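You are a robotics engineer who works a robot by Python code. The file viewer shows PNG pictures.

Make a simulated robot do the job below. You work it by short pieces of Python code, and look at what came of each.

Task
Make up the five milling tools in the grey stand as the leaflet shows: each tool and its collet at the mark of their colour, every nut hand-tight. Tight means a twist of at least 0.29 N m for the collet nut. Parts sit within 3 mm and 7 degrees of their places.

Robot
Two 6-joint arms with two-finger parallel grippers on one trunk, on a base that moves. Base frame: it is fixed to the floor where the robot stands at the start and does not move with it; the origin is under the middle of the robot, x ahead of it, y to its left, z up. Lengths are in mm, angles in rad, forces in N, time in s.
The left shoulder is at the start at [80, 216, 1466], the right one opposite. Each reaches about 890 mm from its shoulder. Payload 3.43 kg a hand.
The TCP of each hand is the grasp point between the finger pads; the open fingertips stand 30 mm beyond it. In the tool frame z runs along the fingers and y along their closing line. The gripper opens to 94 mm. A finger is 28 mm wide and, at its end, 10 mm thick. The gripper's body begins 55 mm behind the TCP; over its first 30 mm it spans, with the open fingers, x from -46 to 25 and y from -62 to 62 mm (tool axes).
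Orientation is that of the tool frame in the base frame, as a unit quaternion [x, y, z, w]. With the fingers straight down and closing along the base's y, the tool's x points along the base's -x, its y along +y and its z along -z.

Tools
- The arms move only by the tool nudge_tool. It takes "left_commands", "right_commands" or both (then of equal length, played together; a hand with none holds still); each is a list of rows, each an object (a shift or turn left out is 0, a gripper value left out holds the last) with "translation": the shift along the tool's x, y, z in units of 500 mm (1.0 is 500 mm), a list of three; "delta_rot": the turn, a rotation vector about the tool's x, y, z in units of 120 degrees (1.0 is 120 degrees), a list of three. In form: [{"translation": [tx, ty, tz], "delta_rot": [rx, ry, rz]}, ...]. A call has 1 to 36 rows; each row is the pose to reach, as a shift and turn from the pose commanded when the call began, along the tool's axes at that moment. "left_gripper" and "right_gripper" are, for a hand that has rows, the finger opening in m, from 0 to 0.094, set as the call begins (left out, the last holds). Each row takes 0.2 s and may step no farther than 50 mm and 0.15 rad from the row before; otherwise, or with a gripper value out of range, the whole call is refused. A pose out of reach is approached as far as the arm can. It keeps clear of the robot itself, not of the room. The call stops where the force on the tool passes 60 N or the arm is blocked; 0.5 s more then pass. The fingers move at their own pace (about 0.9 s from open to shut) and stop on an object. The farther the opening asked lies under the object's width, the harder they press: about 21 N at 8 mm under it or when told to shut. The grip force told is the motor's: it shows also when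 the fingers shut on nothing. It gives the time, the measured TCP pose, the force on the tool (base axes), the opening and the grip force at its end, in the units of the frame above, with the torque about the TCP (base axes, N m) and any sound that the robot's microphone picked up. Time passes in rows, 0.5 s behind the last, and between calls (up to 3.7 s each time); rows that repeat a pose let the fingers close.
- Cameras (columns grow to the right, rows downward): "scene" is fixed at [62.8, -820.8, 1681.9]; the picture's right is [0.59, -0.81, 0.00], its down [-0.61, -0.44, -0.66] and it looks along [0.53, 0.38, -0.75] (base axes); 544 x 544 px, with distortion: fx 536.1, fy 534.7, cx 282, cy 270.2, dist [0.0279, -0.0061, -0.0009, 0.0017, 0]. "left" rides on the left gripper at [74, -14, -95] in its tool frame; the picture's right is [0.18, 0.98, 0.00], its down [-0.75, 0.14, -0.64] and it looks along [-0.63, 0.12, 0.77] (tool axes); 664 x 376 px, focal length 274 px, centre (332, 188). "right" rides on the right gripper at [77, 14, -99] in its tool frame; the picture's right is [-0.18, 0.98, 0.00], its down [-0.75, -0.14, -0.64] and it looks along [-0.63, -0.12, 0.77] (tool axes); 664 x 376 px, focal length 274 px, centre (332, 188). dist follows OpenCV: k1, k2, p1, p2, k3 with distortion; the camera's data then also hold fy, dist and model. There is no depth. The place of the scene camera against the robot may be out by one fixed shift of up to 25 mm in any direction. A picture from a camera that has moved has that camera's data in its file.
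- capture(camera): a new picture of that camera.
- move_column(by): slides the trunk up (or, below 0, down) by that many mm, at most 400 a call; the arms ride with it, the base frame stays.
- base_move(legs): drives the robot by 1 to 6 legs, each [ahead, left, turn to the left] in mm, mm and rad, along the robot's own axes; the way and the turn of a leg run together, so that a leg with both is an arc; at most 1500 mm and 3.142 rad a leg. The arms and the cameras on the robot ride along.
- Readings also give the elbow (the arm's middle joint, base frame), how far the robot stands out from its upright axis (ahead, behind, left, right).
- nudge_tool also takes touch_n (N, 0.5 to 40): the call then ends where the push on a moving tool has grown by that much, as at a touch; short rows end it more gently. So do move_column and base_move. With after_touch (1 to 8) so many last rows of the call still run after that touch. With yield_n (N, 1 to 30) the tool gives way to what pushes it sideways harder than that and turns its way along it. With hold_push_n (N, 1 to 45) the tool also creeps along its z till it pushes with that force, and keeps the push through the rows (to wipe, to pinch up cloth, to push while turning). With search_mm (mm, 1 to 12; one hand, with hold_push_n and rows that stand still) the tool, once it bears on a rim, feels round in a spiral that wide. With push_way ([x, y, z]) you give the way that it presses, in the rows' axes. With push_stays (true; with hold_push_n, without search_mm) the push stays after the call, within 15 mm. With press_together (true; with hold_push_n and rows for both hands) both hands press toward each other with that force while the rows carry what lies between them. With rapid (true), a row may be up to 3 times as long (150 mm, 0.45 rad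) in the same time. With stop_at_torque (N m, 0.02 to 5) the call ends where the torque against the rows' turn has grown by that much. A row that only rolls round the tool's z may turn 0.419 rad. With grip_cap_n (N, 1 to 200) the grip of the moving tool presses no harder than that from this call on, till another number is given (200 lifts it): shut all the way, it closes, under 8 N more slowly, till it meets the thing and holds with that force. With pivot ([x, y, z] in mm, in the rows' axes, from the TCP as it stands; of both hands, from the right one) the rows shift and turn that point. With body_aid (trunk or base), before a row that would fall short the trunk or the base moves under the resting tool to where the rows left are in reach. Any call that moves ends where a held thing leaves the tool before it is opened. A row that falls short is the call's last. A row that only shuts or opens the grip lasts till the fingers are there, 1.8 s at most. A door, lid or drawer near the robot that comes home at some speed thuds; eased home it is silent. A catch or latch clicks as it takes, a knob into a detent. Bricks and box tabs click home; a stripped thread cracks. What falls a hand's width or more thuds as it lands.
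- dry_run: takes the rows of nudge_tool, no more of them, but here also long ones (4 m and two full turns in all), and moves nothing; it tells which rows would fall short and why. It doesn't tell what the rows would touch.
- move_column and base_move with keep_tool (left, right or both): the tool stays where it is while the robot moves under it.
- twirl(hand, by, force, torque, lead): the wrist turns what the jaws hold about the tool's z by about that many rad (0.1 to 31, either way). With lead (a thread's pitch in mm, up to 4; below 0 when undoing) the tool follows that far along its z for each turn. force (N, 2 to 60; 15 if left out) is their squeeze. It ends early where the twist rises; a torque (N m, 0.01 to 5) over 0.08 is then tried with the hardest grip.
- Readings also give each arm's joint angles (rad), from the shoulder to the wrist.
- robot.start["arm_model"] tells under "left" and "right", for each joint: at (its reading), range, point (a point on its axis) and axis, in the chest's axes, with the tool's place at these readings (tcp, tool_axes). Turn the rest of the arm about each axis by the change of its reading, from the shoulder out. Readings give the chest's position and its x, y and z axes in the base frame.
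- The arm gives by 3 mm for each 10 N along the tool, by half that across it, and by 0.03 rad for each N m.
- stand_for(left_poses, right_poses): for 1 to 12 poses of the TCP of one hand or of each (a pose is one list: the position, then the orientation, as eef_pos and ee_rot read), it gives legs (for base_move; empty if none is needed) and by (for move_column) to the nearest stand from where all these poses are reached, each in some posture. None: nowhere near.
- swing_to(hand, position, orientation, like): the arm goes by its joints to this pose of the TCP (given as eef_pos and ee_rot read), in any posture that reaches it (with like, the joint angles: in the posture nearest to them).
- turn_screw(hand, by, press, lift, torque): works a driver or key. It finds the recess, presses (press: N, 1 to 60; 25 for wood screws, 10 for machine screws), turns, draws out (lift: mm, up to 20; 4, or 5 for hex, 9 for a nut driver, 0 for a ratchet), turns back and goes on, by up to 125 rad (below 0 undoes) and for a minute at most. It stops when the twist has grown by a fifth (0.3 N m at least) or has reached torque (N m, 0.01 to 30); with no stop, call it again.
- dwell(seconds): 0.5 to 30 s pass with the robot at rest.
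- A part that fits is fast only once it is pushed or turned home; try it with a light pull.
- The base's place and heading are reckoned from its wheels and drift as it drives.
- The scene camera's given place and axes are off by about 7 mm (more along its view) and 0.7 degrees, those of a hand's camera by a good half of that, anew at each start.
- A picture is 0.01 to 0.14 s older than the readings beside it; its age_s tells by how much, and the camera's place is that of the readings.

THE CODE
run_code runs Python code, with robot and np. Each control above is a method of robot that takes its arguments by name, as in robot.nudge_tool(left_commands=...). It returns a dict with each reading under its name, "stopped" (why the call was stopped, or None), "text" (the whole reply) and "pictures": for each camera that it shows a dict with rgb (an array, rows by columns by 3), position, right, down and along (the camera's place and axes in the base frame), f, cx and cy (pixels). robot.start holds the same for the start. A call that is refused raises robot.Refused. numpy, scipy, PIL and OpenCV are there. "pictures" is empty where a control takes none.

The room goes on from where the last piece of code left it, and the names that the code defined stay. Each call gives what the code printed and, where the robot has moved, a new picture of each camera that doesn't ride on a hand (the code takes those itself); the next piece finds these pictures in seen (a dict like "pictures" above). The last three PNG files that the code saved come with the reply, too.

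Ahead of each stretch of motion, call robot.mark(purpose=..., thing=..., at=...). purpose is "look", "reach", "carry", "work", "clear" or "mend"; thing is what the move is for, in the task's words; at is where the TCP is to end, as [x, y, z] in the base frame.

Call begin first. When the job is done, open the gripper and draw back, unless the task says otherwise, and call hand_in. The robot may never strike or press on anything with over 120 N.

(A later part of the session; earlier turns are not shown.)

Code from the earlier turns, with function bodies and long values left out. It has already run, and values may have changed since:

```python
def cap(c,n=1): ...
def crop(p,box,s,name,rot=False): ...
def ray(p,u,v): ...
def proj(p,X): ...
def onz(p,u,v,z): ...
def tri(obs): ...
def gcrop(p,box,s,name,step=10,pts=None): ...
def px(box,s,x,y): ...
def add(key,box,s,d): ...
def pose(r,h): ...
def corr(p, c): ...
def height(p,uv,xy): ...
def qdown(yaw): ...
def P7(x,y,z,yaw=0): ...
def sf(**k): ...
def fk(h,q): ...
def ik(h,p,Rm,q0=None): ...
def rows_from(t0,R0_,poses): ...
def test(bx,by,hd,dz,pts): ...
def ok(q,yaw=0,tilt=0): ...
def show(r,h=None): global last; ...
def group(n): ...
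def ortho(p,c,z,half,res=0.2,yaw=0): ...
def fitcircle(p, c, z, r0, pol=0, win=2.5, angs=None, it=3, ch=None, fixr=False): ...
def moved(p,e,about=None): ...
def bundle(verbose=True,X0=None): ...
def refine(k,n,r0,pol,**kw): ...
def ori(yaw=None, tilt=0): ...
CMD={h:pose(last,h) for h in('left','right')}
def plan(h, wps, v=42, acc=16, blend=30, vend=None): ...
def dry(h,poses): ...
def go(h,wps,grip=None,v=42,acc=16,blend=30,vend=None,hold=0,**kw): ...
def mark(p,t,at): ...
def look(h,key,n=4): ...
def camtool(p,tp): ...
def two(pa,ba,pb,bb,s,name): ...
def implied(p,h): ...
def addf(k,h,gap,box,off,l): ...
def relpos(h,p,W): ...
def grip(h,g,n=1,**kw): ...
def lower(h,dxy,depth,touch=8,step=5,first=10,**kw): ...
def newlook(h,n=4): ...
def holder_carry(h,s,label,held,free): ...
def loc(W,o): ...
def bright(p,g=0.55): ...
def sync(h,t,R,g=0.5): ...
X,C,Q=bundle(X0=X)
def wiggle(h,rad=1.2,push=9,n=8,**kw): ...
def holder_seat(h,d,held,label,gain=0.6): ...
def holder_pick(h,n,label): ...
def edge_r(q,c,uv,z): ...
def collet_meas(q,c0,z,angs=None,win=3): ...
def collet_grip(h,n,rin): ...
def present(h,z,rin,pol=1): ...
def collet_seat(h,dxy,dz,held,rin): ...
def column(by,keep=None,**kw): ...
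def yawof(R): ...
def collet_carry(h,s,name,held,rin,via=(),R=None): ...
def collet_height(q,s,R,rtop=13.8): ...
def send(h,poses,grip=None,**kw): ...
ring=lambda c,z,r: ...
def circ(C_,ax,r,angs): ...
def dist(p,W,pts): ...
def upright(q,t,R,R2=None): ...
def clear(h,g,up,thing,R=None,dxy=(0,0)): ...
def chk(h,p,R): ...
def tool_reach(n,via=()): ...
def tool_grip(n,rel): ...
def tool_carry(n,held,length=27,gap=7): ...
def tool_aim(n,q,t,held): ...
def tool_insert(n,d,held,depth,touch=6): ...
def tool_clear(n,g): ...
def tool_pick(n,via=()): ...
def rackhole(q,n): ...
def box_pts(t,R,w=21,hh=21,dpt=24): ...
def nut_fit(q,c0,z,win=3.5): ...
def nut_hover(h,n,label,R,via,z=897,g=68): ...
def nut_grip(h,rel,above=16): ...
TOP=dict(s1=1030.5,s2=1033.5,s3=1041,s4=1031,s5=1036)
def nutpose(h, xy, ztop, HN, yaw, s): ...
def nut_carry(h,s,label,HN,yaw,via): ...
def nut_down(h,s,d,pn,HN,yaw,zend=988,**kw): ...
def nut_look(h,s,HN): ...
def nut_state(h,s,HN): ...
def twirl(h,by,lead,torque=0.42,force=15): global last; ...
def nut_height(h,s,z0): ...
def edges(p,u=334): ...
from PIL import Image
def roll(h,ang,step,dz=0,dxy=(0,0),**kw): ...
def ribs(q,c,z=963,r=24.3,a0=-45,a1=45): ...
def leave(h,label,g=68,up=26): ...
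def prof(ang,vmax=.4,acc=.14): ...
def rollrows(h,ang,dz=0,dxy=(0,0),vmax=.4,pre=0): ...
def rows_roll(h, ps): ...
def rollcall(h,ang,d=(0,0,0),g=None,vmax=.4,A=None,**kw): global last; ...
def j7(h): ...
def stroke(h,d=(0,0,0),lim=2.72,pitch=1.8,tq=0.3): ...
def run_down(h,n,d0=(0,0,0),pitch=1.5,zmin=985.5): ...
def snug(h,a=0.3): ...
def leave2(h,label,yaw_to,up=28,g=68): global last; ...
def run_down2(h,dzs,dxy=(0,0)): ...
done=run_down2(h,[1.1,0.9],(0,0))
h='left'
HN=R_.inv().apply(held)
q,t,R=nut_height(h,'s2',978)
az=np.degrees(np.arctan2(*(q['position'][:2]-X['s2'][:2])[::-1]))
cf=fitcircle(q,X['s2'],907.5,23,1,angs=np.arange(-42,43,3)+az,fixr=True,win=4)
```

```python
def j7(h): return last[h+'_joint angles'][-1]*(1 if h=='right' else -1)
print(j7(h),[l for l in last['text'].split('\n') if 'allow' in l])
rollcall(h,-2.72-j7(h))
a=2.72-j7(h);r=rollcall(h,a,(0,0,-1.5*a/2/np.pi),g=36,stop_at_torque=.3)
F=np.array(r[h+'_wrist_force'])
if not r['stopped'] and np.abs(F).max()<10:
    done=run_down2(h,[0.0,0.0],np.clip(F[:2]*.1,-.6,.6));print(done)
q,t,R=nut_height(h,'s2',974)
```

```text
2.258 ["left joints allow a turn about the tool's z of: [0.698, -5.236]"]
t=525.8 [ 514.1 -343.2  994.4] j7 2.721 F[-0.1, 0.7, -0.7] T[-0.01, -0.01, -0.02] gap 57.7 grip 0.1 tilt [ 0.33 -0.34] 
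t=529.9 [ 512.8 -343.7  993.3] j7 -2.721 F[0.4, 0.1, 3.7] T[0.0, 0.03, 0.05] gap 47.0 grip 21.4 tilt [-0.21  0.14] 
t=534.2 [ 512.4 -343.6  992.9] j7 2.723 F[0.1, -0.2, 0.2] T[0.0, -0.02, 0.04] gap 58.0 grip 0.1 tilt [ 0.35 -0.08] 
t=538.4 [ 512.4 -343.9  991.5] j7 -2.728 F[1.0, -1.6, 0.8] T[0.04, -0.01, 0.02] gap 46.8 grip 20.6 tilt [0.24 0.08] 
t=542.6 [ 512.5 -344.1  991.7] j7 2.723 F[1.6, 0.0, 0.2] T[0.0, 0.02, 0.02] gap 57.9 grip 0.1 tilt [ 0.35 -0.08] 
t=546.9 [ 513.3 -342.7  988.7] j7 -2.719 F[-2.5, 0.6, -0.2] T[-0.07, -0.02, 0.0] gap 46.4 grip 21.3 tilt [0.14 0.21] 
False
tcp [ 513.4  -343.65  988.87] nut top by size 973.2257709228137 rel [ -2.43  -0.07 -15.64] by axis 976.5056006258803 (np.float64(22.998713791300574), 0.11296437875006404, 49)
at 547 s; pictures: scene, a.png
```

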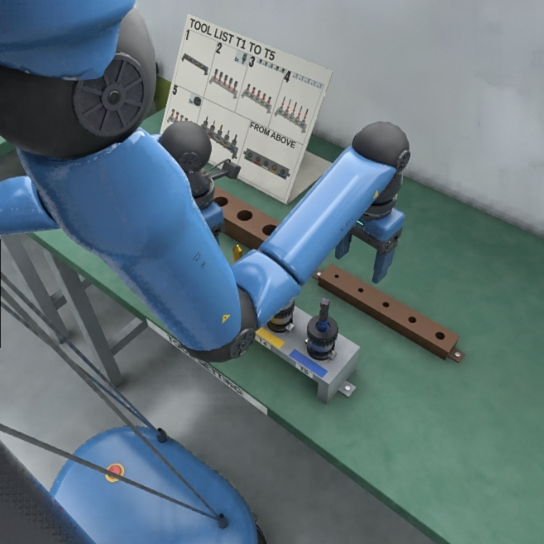

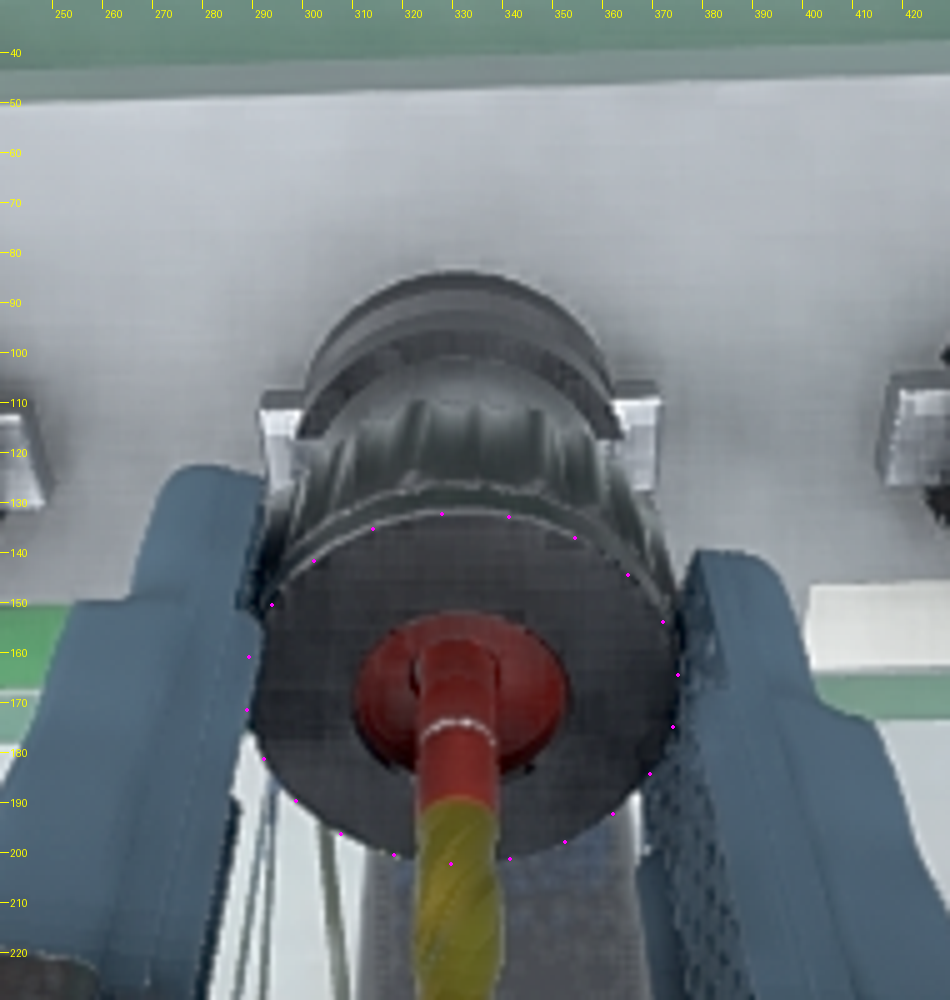

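```python
done=run_down2(h,[0.8,0.6],(-0.4,0.1));print(done)
if done: tq=snug(h,.34)
q,t,R=nut_height(h,'s2',972.5)
```

```text
t=551.2 [ 513.2 -343.7  990.1] j7 2.721 F[-0.4, 0.3, -0.7] T[-0.01, 0.02, 0.0] gap 57.8 grip 0.0 tilt [0.06 0.1 ] 
t=555.4 [ 511.9 -344.   990.7] j7 -2.721 F[0.8, -0.2, 1.2] T[-0.06, 0.07, 0.04] gap 47.0 grip 20.4 tilt [0.13 0.1 ] 
t=559.5 [ 512.4 -343.6  990.8] j7 2.724 F[-0.9, -0.4, 0.4] T[-0.02, 0.03, -0.01] gap 57.6 grip 0.1 tilt [-0.04  0.16] 
t=561.8 [ 513.2 -342.7  989.6] j7 1.347 F[-0.3, 1.7, 1.1] T[0.04, 0.01, -0.28] gap 46.8 grip 21.0 tilt [0. 0.] stopped in row 7 (left hand): the torque grew by the amount asked; the commanded pose is now the measured one
True
t=563.6 [ 514.6 -344.1  990.7] j7 1.028 F[-1.4, 0.4, -0.2] T[0.04, 0.0, 0.38] gap 46.8 grip 21.6 tilt [ 0.13 -0.09] 
tcp [ 513.77 -343.85  989.89] nut top by size 971.8044616257623 rel [  0.08   0.53 -18.09] by axis 972.2836081102037 (np.float64(23.017055514400493), 0.19083837563261952, 53)
at 564 s; pictures: scene, a.png
```

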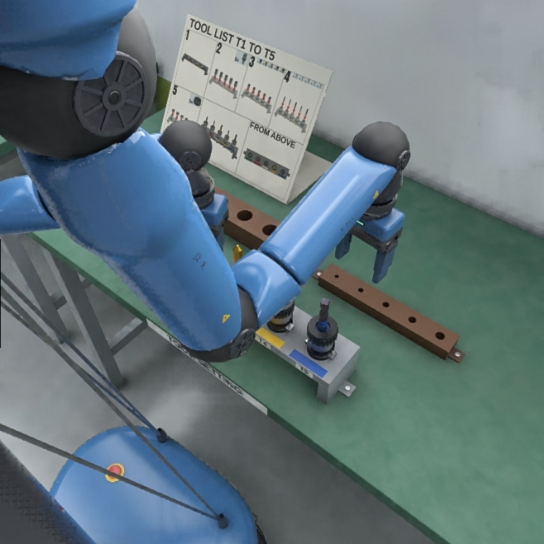

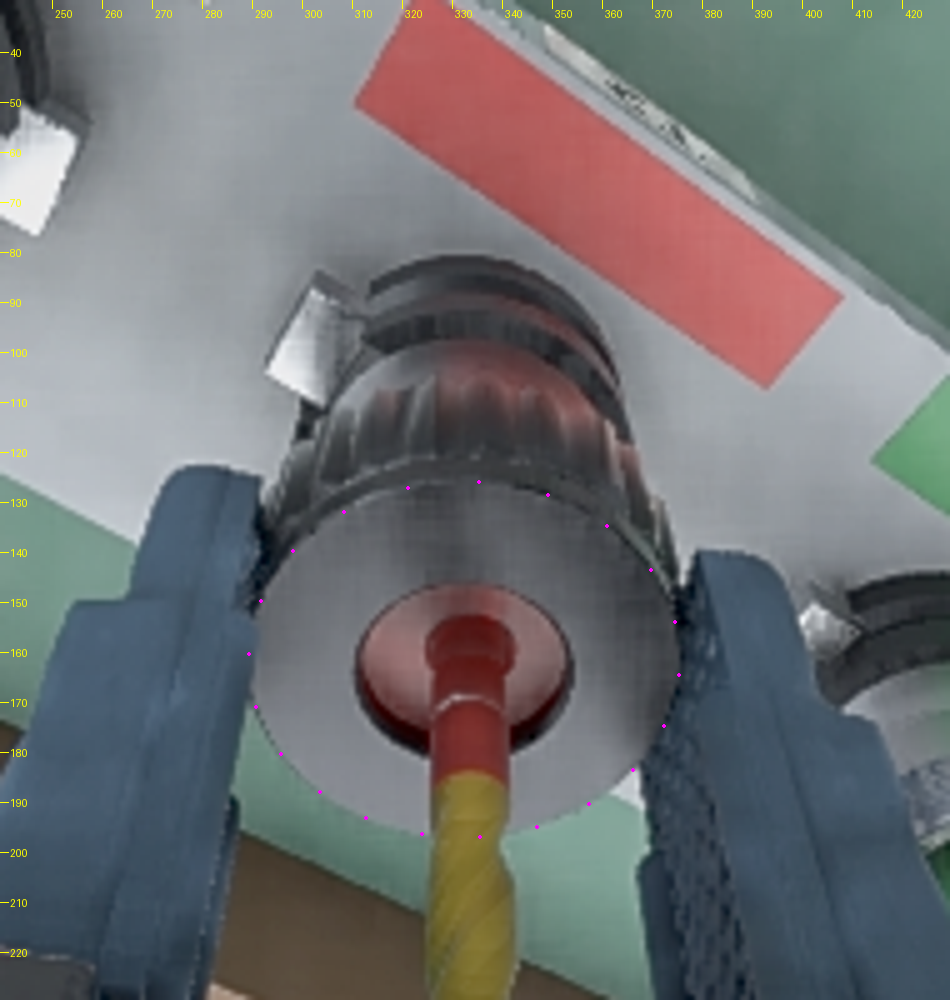

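```python
leave2(h,'T2',np.radians(6))
p0,R=CMD[h]
rel=nut_hover(h,'nA','T1',ori(np.radians(-3)),[(p0+[80,8,3],ori(np.radians(4))),(np.r_[612,-190,1008],ori(np.radians(0))),(np.r_[619,-70,945],ori(np.radians(-3)))],z=899,g=66)
```

```text
t=566.1 stopped=None chest=[155.5, -329.2, 1505.7]
 left: [ 512.1 -341.5 1017.8] rot(deg)[-0.11 -0.11  6.07] F[0.3, 0.7, 0.3] T[-0.02, -0.01, 0.02] gap 68.2 grip 0.0
  left joints allow a turn about the tool's z of: [3.665, -2.094]
t=569.1 left [622.5 -64.5 900.4] F[0.2, -0.1, -0.5] T[0.05, -0.02, -0.02] gap 65.9 grip 0.1 chestz 1505.7 m-c [ 2.23 -1.96  1.4 ] [0.23 0.11 0.14] 
rel [ -2.68   0.12 -39.67] (np.float64(11.846792748942224), 0.02279544198307004, 72)
at 569 s; pictures: scene, a.png
```

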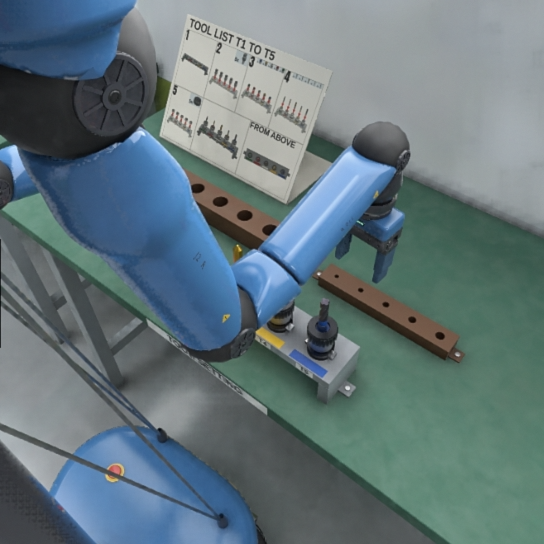

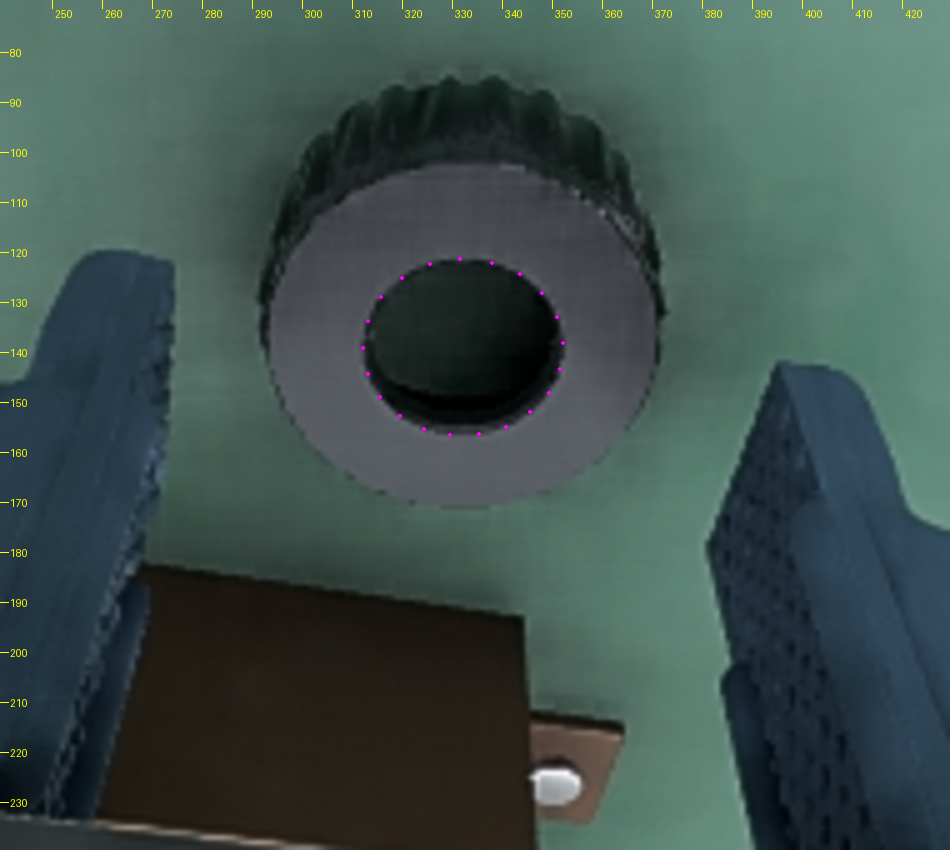

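```python
HN=nut_grip(h,rel*[.8,1,1],above=16.5);print(HN);assert 13<HN[2]<19 and np.linalg.norm(HN[:2])<2.5
p0=CMD[h][0];yw1=np.radians(-22)
d,pn=nut_carry(h,'s1','T1',HN,yw1,[(np.r_[p0[:2]+[-4,-4],965],None),(np.r_[598,-185,1068],ori(np.radians(-15),np.radians(7)))])
print(d,pn)
```

```text
t=570.1 left [618.9 -66.1 877.6] F[0.1, 0.9, 0.8] T[-0.05, 0.01, 0.01] gap 65.9 grip 0.3 chestz 1505.7 m-c [-0.12 -3.06  1.54] [0.16 0.13 0.07] 
t=570.9 left [619.1 -66.1 877.3] F[-0.8, 0.7, 1.3] T[0.06, 0.01, -0.03] gap 47.0 grip 20.8 chestz 1505.7 m-c [ 0.08 -3.06  1.24] [0.16 0.13 0.07] 
held [ -0.37   0.4  -15.62] (np.float64(11.775434084970072), 0.08897167103593695, 72)
[ 0.37  0.35 15.62]
t=573.9 left [ 515.7 -255.6 1078.4] F[0.4, -0.8, -1.8] T[0.02, 0.01, -0.02] gap 47.0 grip 21.0 chestz 1505.6 m-c [-1.59 -0.98 -0.57] [-0.04 -0.09 -0.1 ] 
holder [ 0.71 -1.69 52.31] (0.09339956280484785, 47) collet [-0.01 -0.69 60.51] (0.12594587180346295, 51) nut [ 518.72 -256.73 1063.3 ] corr [ 1.46 -0.09] [0.74 0.92]
[1.1  0.41] [ 518.72 -256.73 1063.3 ]
at 574 s; pictures: scene, c.png, a.png
```

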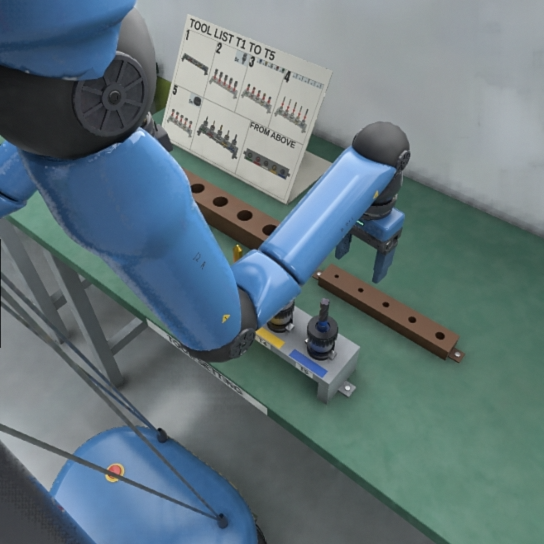

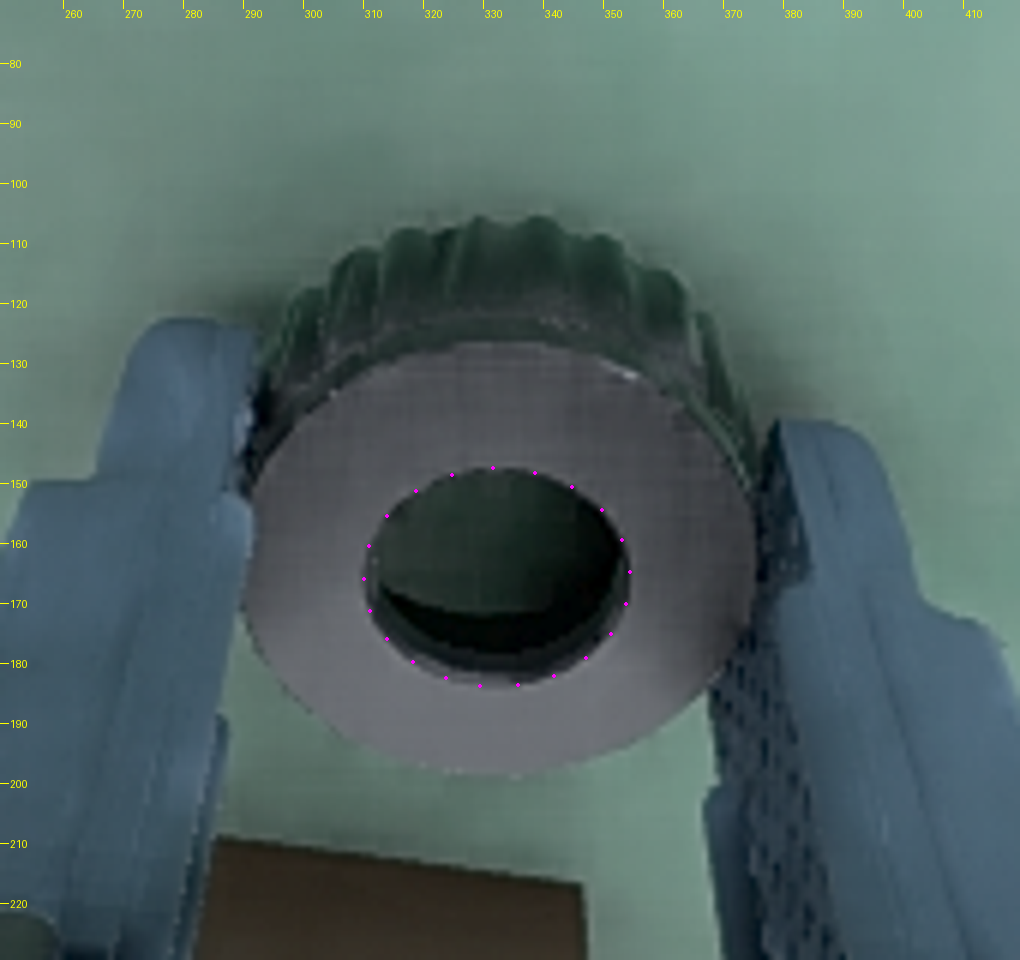

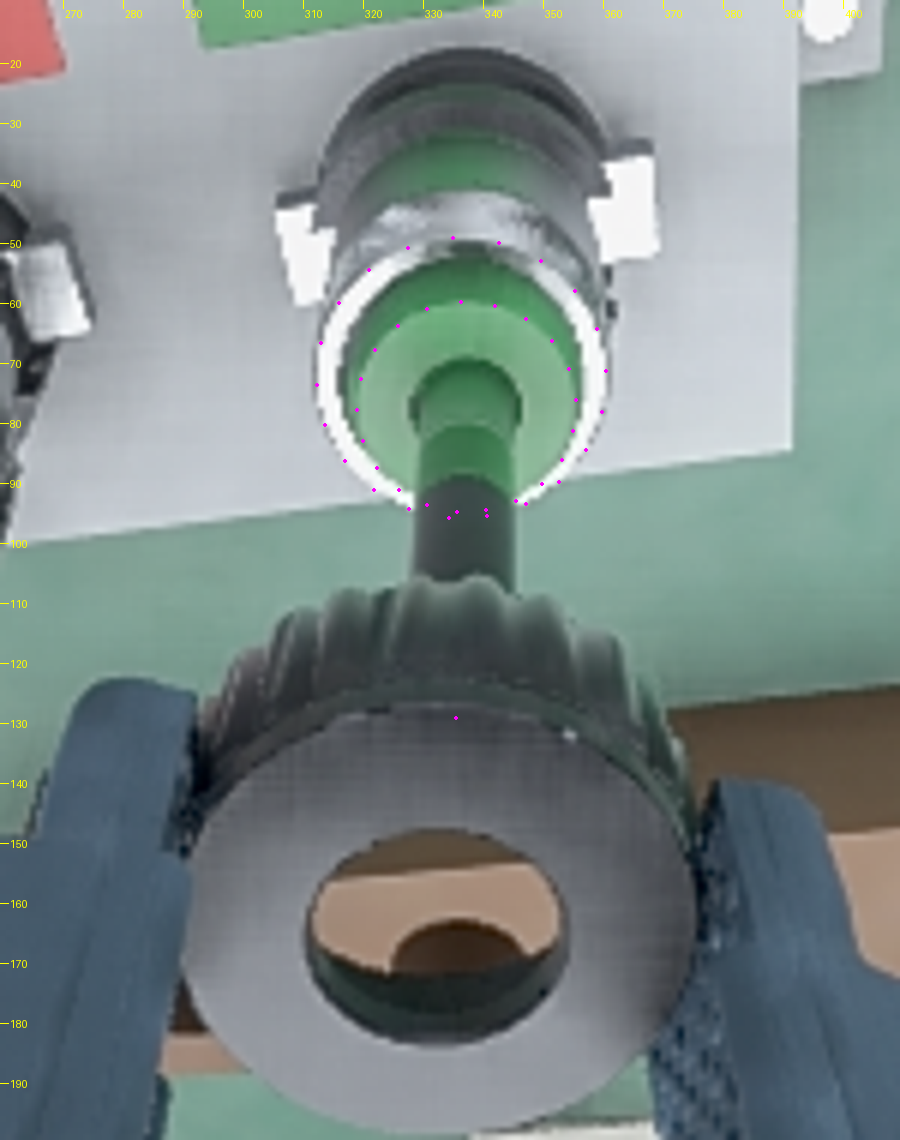

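```python
d1,d2,pn=nut_down(h,'s1',d*.3,pn,HN,yw1,zend=989);print(j7(h),last['left_joint angles'])
```

```text
t=575.9 left [ 520.2 -255.7 1003.4] F[-0.4, 1.3, -1.8] T[0.0, -0.01, 0.01] gap 47.0 grip 21.0 chestz 1505.6 m-c [ 0.49  0.4  -1.34] [-0.29  0.29 -0.01] 
flange [ 1.12 -1.19  0.01] (0.06116998706958654, 29) nut [ -0.17   0.37 -15.62] (np.float64(22.983151511261195), 0.10565537408496617, 42) top z 987.9649027208209 flange-nut [ 0.08 -1.49] flange-tcp [-0.08 -1.12] tilt [0.06 0.26]
-0.075 [-0.457, -0.087, 0.0, 1.99, 0.005, -1.904, 0.075]
at 576 s; pictures: scene, a.png
```

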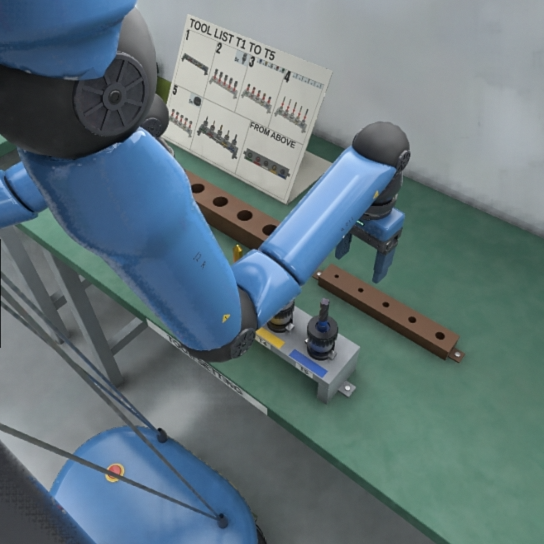

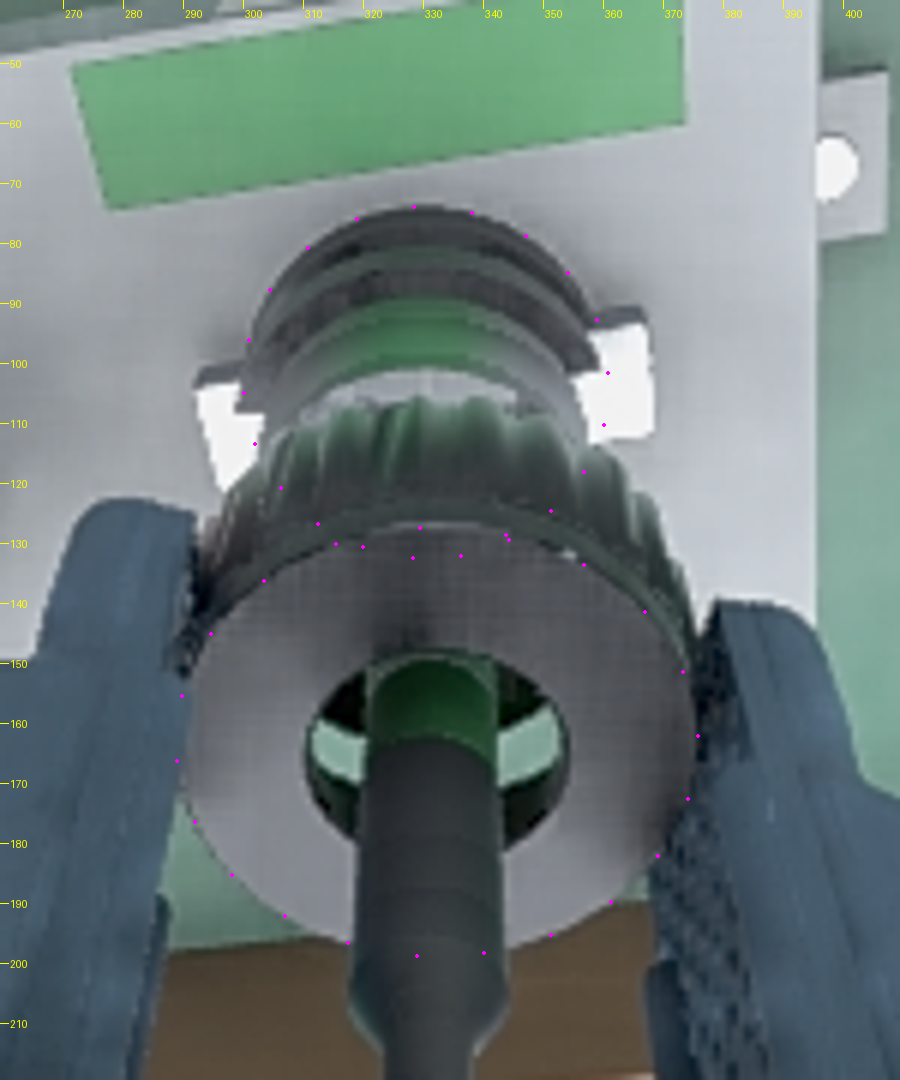

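```python
r=lower(h,[-0.4,-1.0],16,touch=6,step=3,first=3)
d1,d2,pn=nut_look(h,'s1',HN);print(j7(h))
print(dry(h,rollrows(h,2.72-j7(h),vmax=.33)))
```

```text
t=577.6 left [ 518.6 -257.3  994.6] F[-1.2, -1.3, -2.4] T[0.05, 0.0, 0.01] gap 47.0 grip 21.0 chestz 1505.6 m-c [-1.09 -0.56  0.  ] [-0.19  0.26 -0.04] stopped in row 6 (left hand): the force on the tool changed by as much as was asked; the commanded pose now lies on the row's line, as far along as the tool got
flange [ 0.91 -0.81  0.01] (0.06363293400943348, 29) nut [ -0.23   0.43 -15.62] (np.float64(22.975693031090557), 0.12933574157290906, 41) top z 978.9442886616614 flange-nut [ 0.49 -0.64] flange-tcp [ 0.26 -0.21] tilt [0.09 0.29]
-0.079
every row is in reach
at 578 s; pictures: scene, a.png
```

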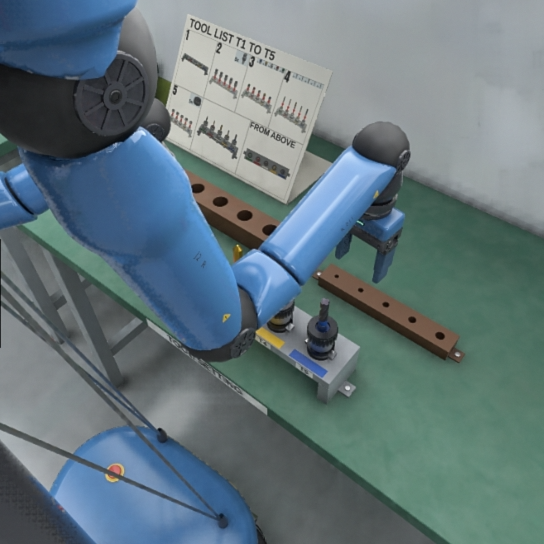

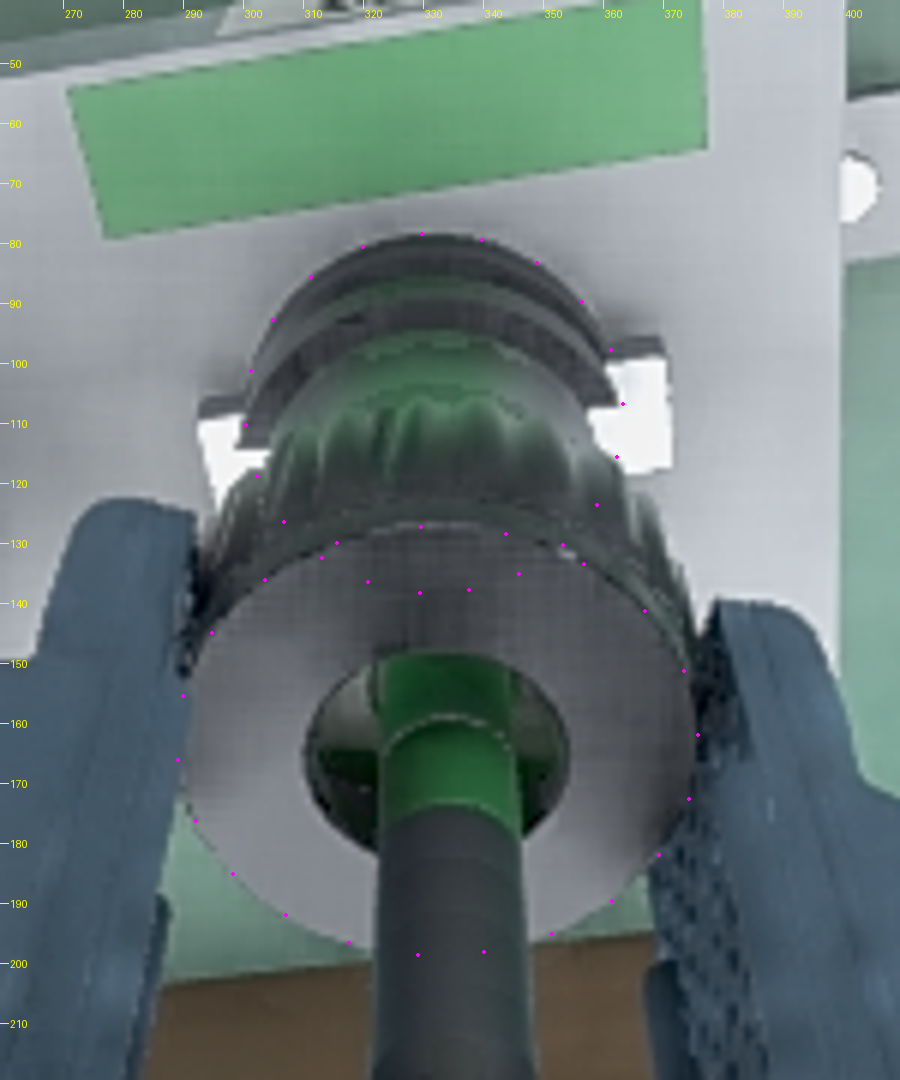

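```python
mark('work','collet nut of T1',[*X['s1'][:2],989])
r=send(h,rollrows(h,2.72-j7(h),dxy=(-0.6,0),vmax=.33),hold_push_n=5,stop_at_torque=0.2)
q,t,R=nut_height(h,'s1',978);print(yawof(R),np.degrees(R.apply([0,0,-1])[:2]),j7(h))
```

```text
t=580.1 left [ 516.5 -256.   994.7] F[-6.1, 0.8, 4.7] T[0.03, 0.19, 0.04] gap 47.0 grip 20.5 chestz 1504.3 m-c [0. 0. 0.] [-0.05  0.07  0.06] 
tcp [ 515.34 -256.45  994.27] nut top by size 978.7242922207139 rel [  0.61  -0.26 -15.54] by axis 977.9351833378489 (np.float64(23.291916834059872), 0.08155230068092578, 47)
177.6093410496121 [0.27 0.09] 2.719
at 580 s; pictures: scene, a.png
```

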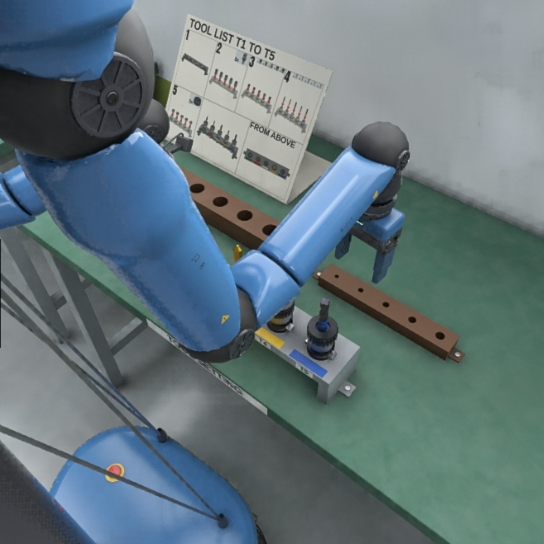

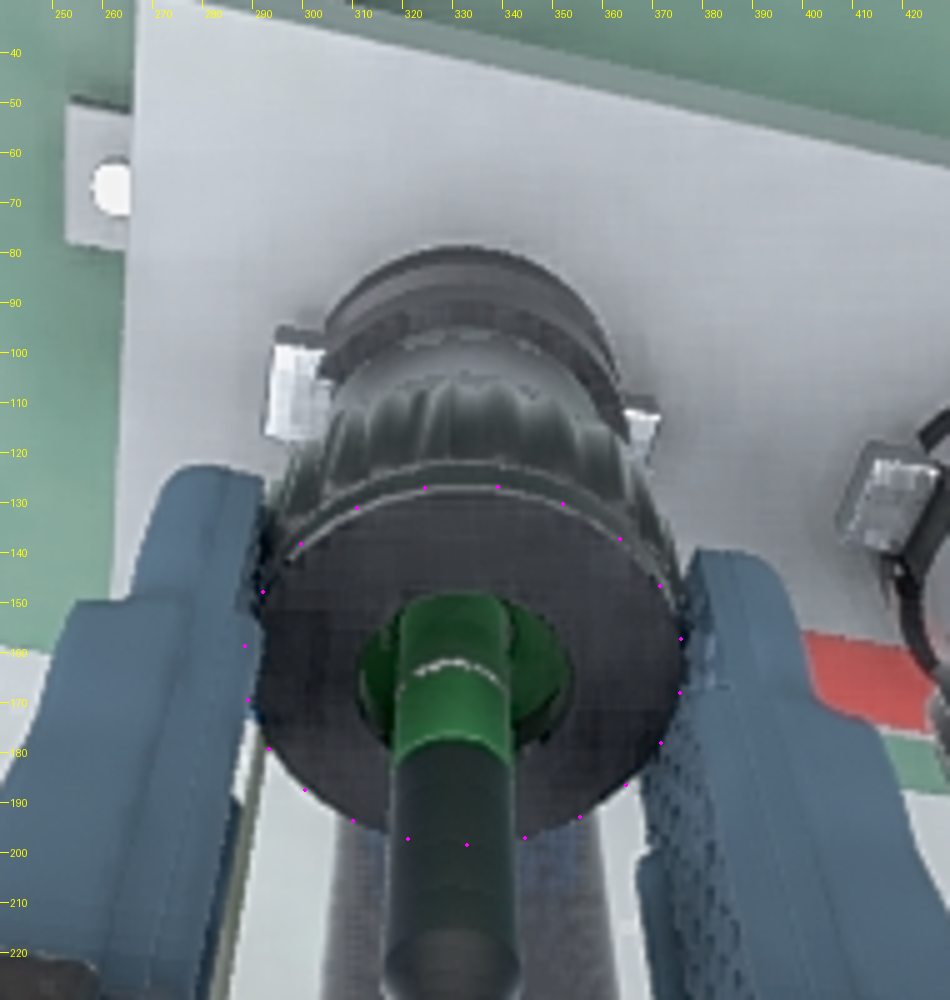

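```python
done=run_down2(h,[1.2,0.1,0.1],(-1.0,0.1));print(done)
q,t,R=nut_height(h,'s1',974)
```

```text
t=585.4 [ 518.1 -255.9  993.8] j7 2.721 F[-0.4, 0.3, -0.2] T[-0.02, 0.0, 0.02] gap 57.5 grip 0.0 tilt [0.15 0.05] 
t=589.6 [ 517.7 -255.7  993.3] j7 -2.721 F[-0.7, 0.4, 1.3] T[0.01, -0.06, 0.04] gap 46.8 grip 20.9 tilt [-0.23  0.12] 
t=593.9 [ 518.  -256.2  992.3] j7 2.716 F[0.9, -0.7, 0.4] T[-0.03, 0.0, 0.03] gap 58.0 grip 0.1 tilt [ 0.36 -0.04] 
t=598.1 [ 517.4 -255.9  990.4] j7 -2.721 F[-3.5, 1.9, 1.1] T[-0.02, 0.04, 0.05] gap 47.0 grip 21.5 tilt [0.23 0.11] 
t=602.4 [ 517.  -256.2  991. ] j7 2.723 F[0.0, -0.2, -0.5] T[-0.03, -0.02, 0.01] gap 57.8 grip 0.0 tilt [0.2  0.16] 
t=606.6 [ 519.  -256.1  989.3] j7 -2.726 F[-1.2, 0.1, 0.8] T[0.01, 0.01, 0.06] gap 46.9 grip 21.5 tilt [0.01 0.23] 
False
tcp [ 517.11 -255.31  988.8 ] nut top by size 973.1828022407009 rel [ -1.6   -0.28 -15.61] by axis 975.4026531587281 (np.float64(22.9903863480373), 0.11480527087802272, 47)
at 607 s; pictures: scene, a.png
```

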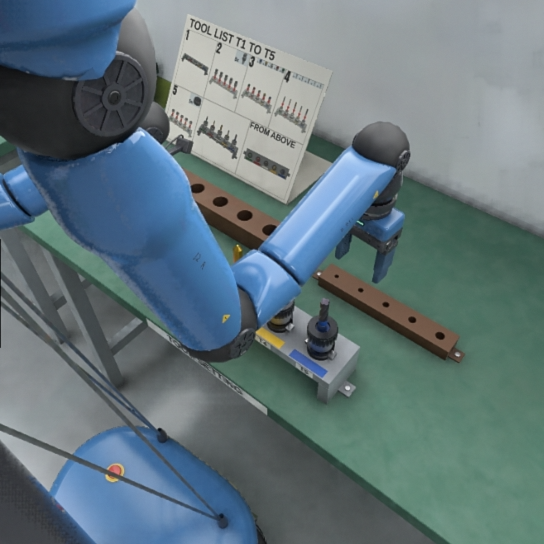

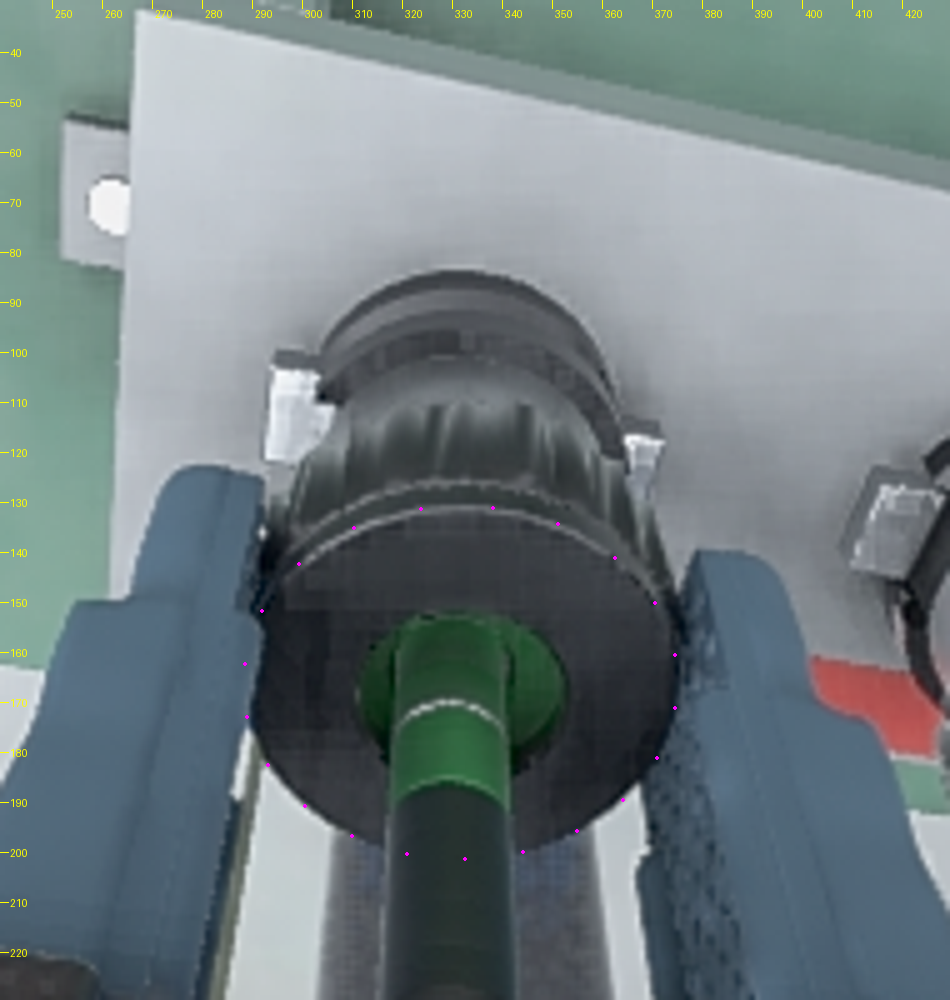

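```python
done=run_down2(h,[0.2,0.2],(-0.1,0.0));print(done)
if done: tq=snug(h,.36)
q,t,R=nut_height(h,'s1',972.5)
```

```text
t=610.8 [ 517.4 -256.5  987.7] j7 2.724 F[-0.6, -0.1, -0.7] T[0.01, 0.03, 0.01] gap 57.6 grip 0.1 tilt [ 0.36 -0.04] 
t=615.0 [ 516.6 -255.   987.5] j7 -2.723 F[-2.9, -1.9, 0.2] T[-0.07, 0.04, 0.04] gap 46.7 grip 21.1 tilt [0.12 0.34] 
t=619.1 [ 517.3 -255.2  988.8] j7 2.728 F[-0.8, 0.0, 0.8] T[0.01, -0.03, -0.01] gap 57.9 grip 0.1 tilt [0.25 0.26] 
t=621.3 [ 517.7 -255.4  988.7] j7 1.588 F[-0.2, -0.5, 0.9] T[0.05, -0.1, -0.27] gap 46.6 grip 20.9 tilt [-0.06  0.1 ] stopped in row 7 (left hand): the torque grew by the amount asked; the commanded pose is now the measured one
True
t=623.1 [ 518.7 -254.8  987.9] j7 1.244 F[0.2, 2.2, 0.8] T[0.06, 0.03, 0.34] gap 47.0 grip 20.9 tilt [0.17 0.19] 
tcp [ 518.67 -253.9   987.83] nut top by size 971.8513461248706 rel [  0.01   0.52 -15.98] by axis 972.464892410225 (np.float64(23.02424975659468), 0.18617178907311782, 47)
at 623 s; pictures: scene, a.png
```

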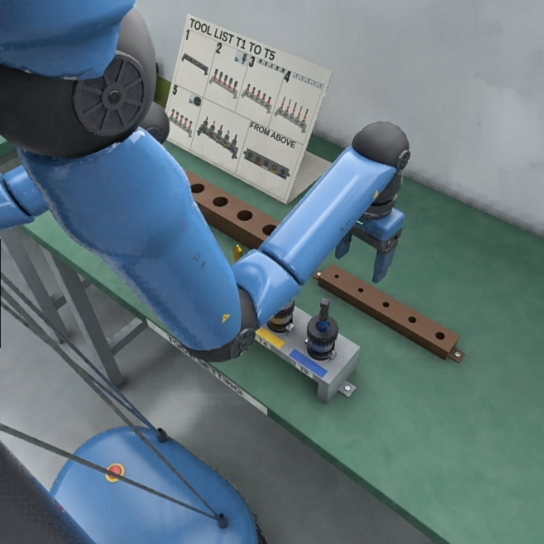

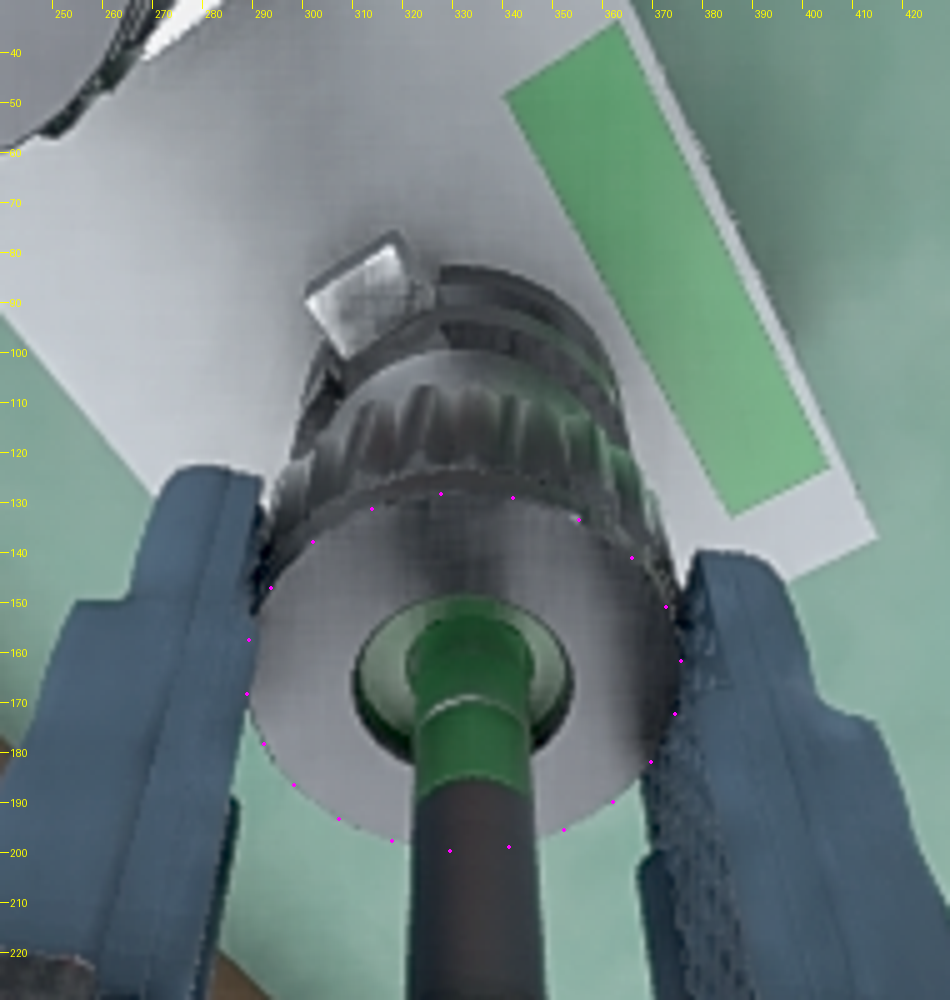

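```python
qa=q
r=rollcall(h,.16,A=[.04,.08,.11,.135,.15,.16,.16],stop_at_torque=1.0)
k,qb,t,R=newlook(h,8)
ia=Image.fromarray(bright(qa,.7)['rgb'][70:215,270:400]).resize((780,870),Image.BICUBIC);ib=Image.fromarray(bright(qb,.7)['rgb'][70:215,270:400]).resize((780,870),Image.BICUBIC)
im=Image.new('RGB',(1560,870));im.paste(ia,(0,0));im.paste(ib,(780,0));im.save('a.png')
```

```text
t=624.6 [ 519.  -254.7  987.9] j7 1.08 F[2.7, -0.8, 1.1] T[0.0, 0.02, 0.31] gap 46.3 grip 20.9 tilt [0.04 0.25]
at 625 s; pictures: scene, a.png
```

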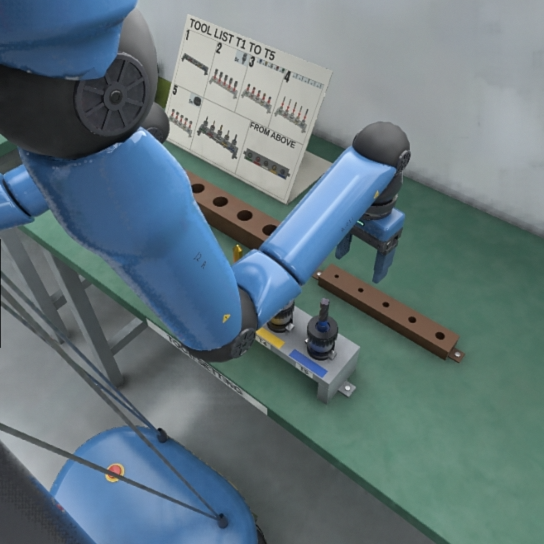

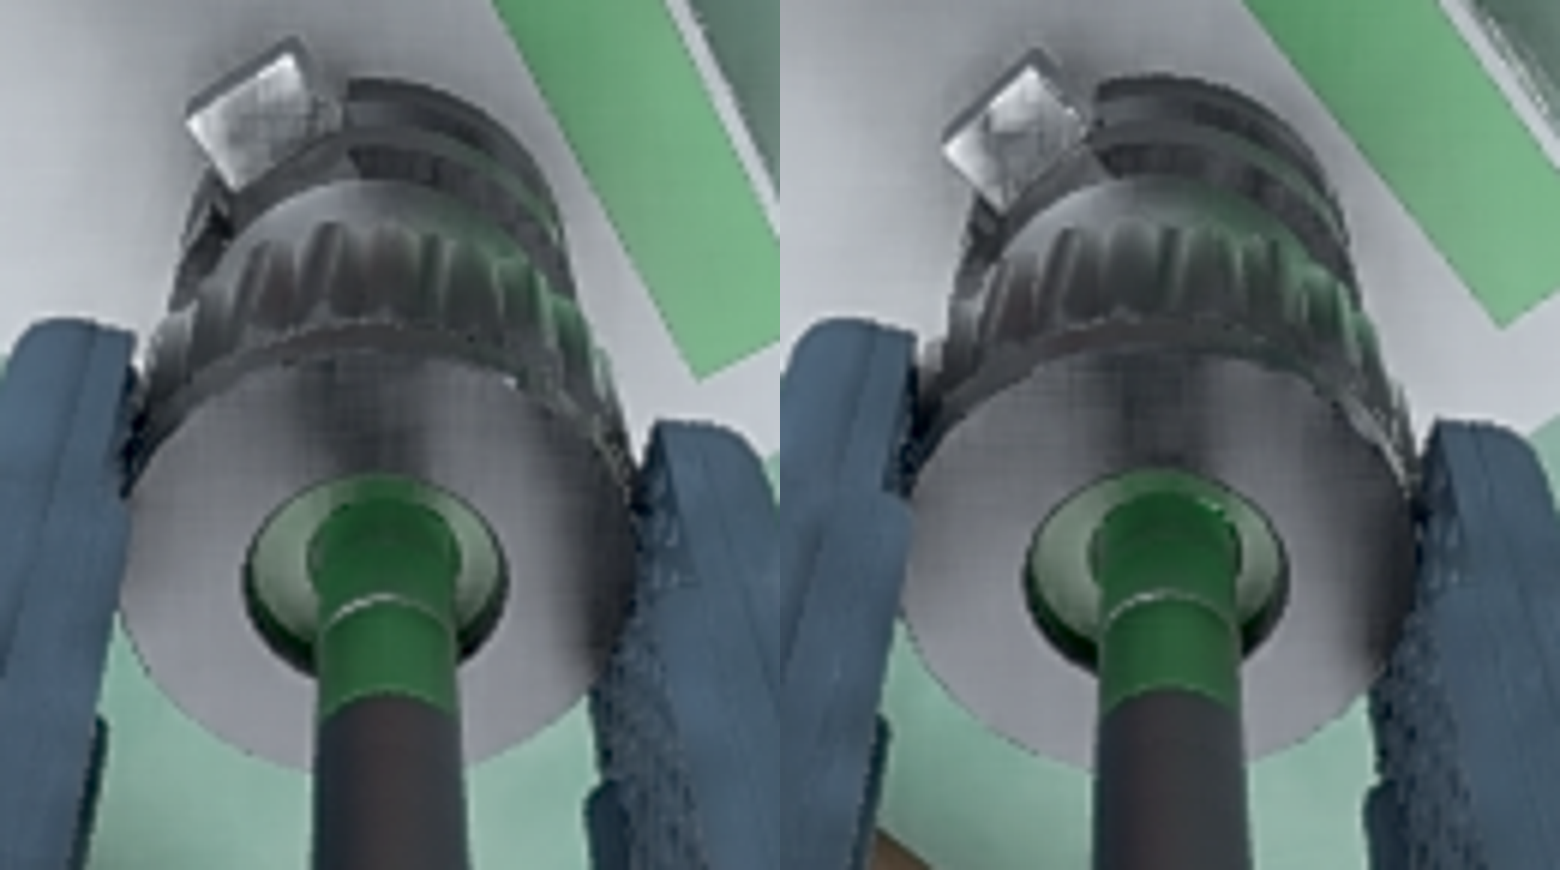

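```python
r=rollcall(h,.3,A=np.arange(1,11)*.03,stop_at_torque=0.08)
```

```text
t=625.5 [ 518.8 -254.9  987.9] j7 1.058 F[-0.6, 0.2, 1.4] T[0.05, -0.09, -0.03] gap 46.3 grip 21.5 tilt [0.15 0.29] stopped in row 3 (left hand): the torque grew by the amount asked; the commanded pose is now the measured one
at 625 s; pictures: scene
```

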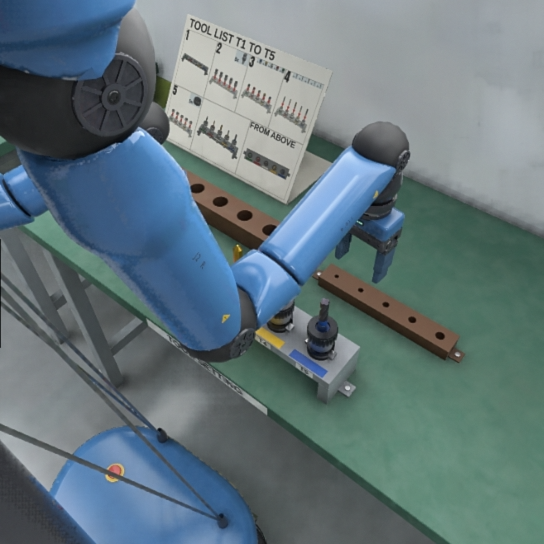

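```python
leave2(h,'T1',np.radians(-8),up=34,g=72)
k,qf,t,R=newlook(h,8);Image.fromarray(bright(qf,.8)['rgb']).resize((1660,940),Image.LANCZOS).save('b.png')
pts=np.vstack([np.vstack([ring(X[s],972.3,23.2),ring(X[s],907.5,23),[np.r_[X[s][:2],TOP[s]]]]) for s in('s1','s2','s3')])
gcrop(bright(qf,.8),(0,20,400,230),4,'a.png',pts=proj(qf,pts))
```

```text
t=627.9 stopped=None chest=[154.9, -329.9, 1504.6]
 left: [ 517.4 -255.  1022.3] rot(deg)[-0.34  0.   -7.91] F[-0.2, 0.4, 0.2] T[0.03, 0.03, -0.01] gap 71.7 grip 0.1
  left joints allow a turn about the tool's z of: [3.316, -2.618]
at 628 s; pictures: scene, b.png, a.png
```

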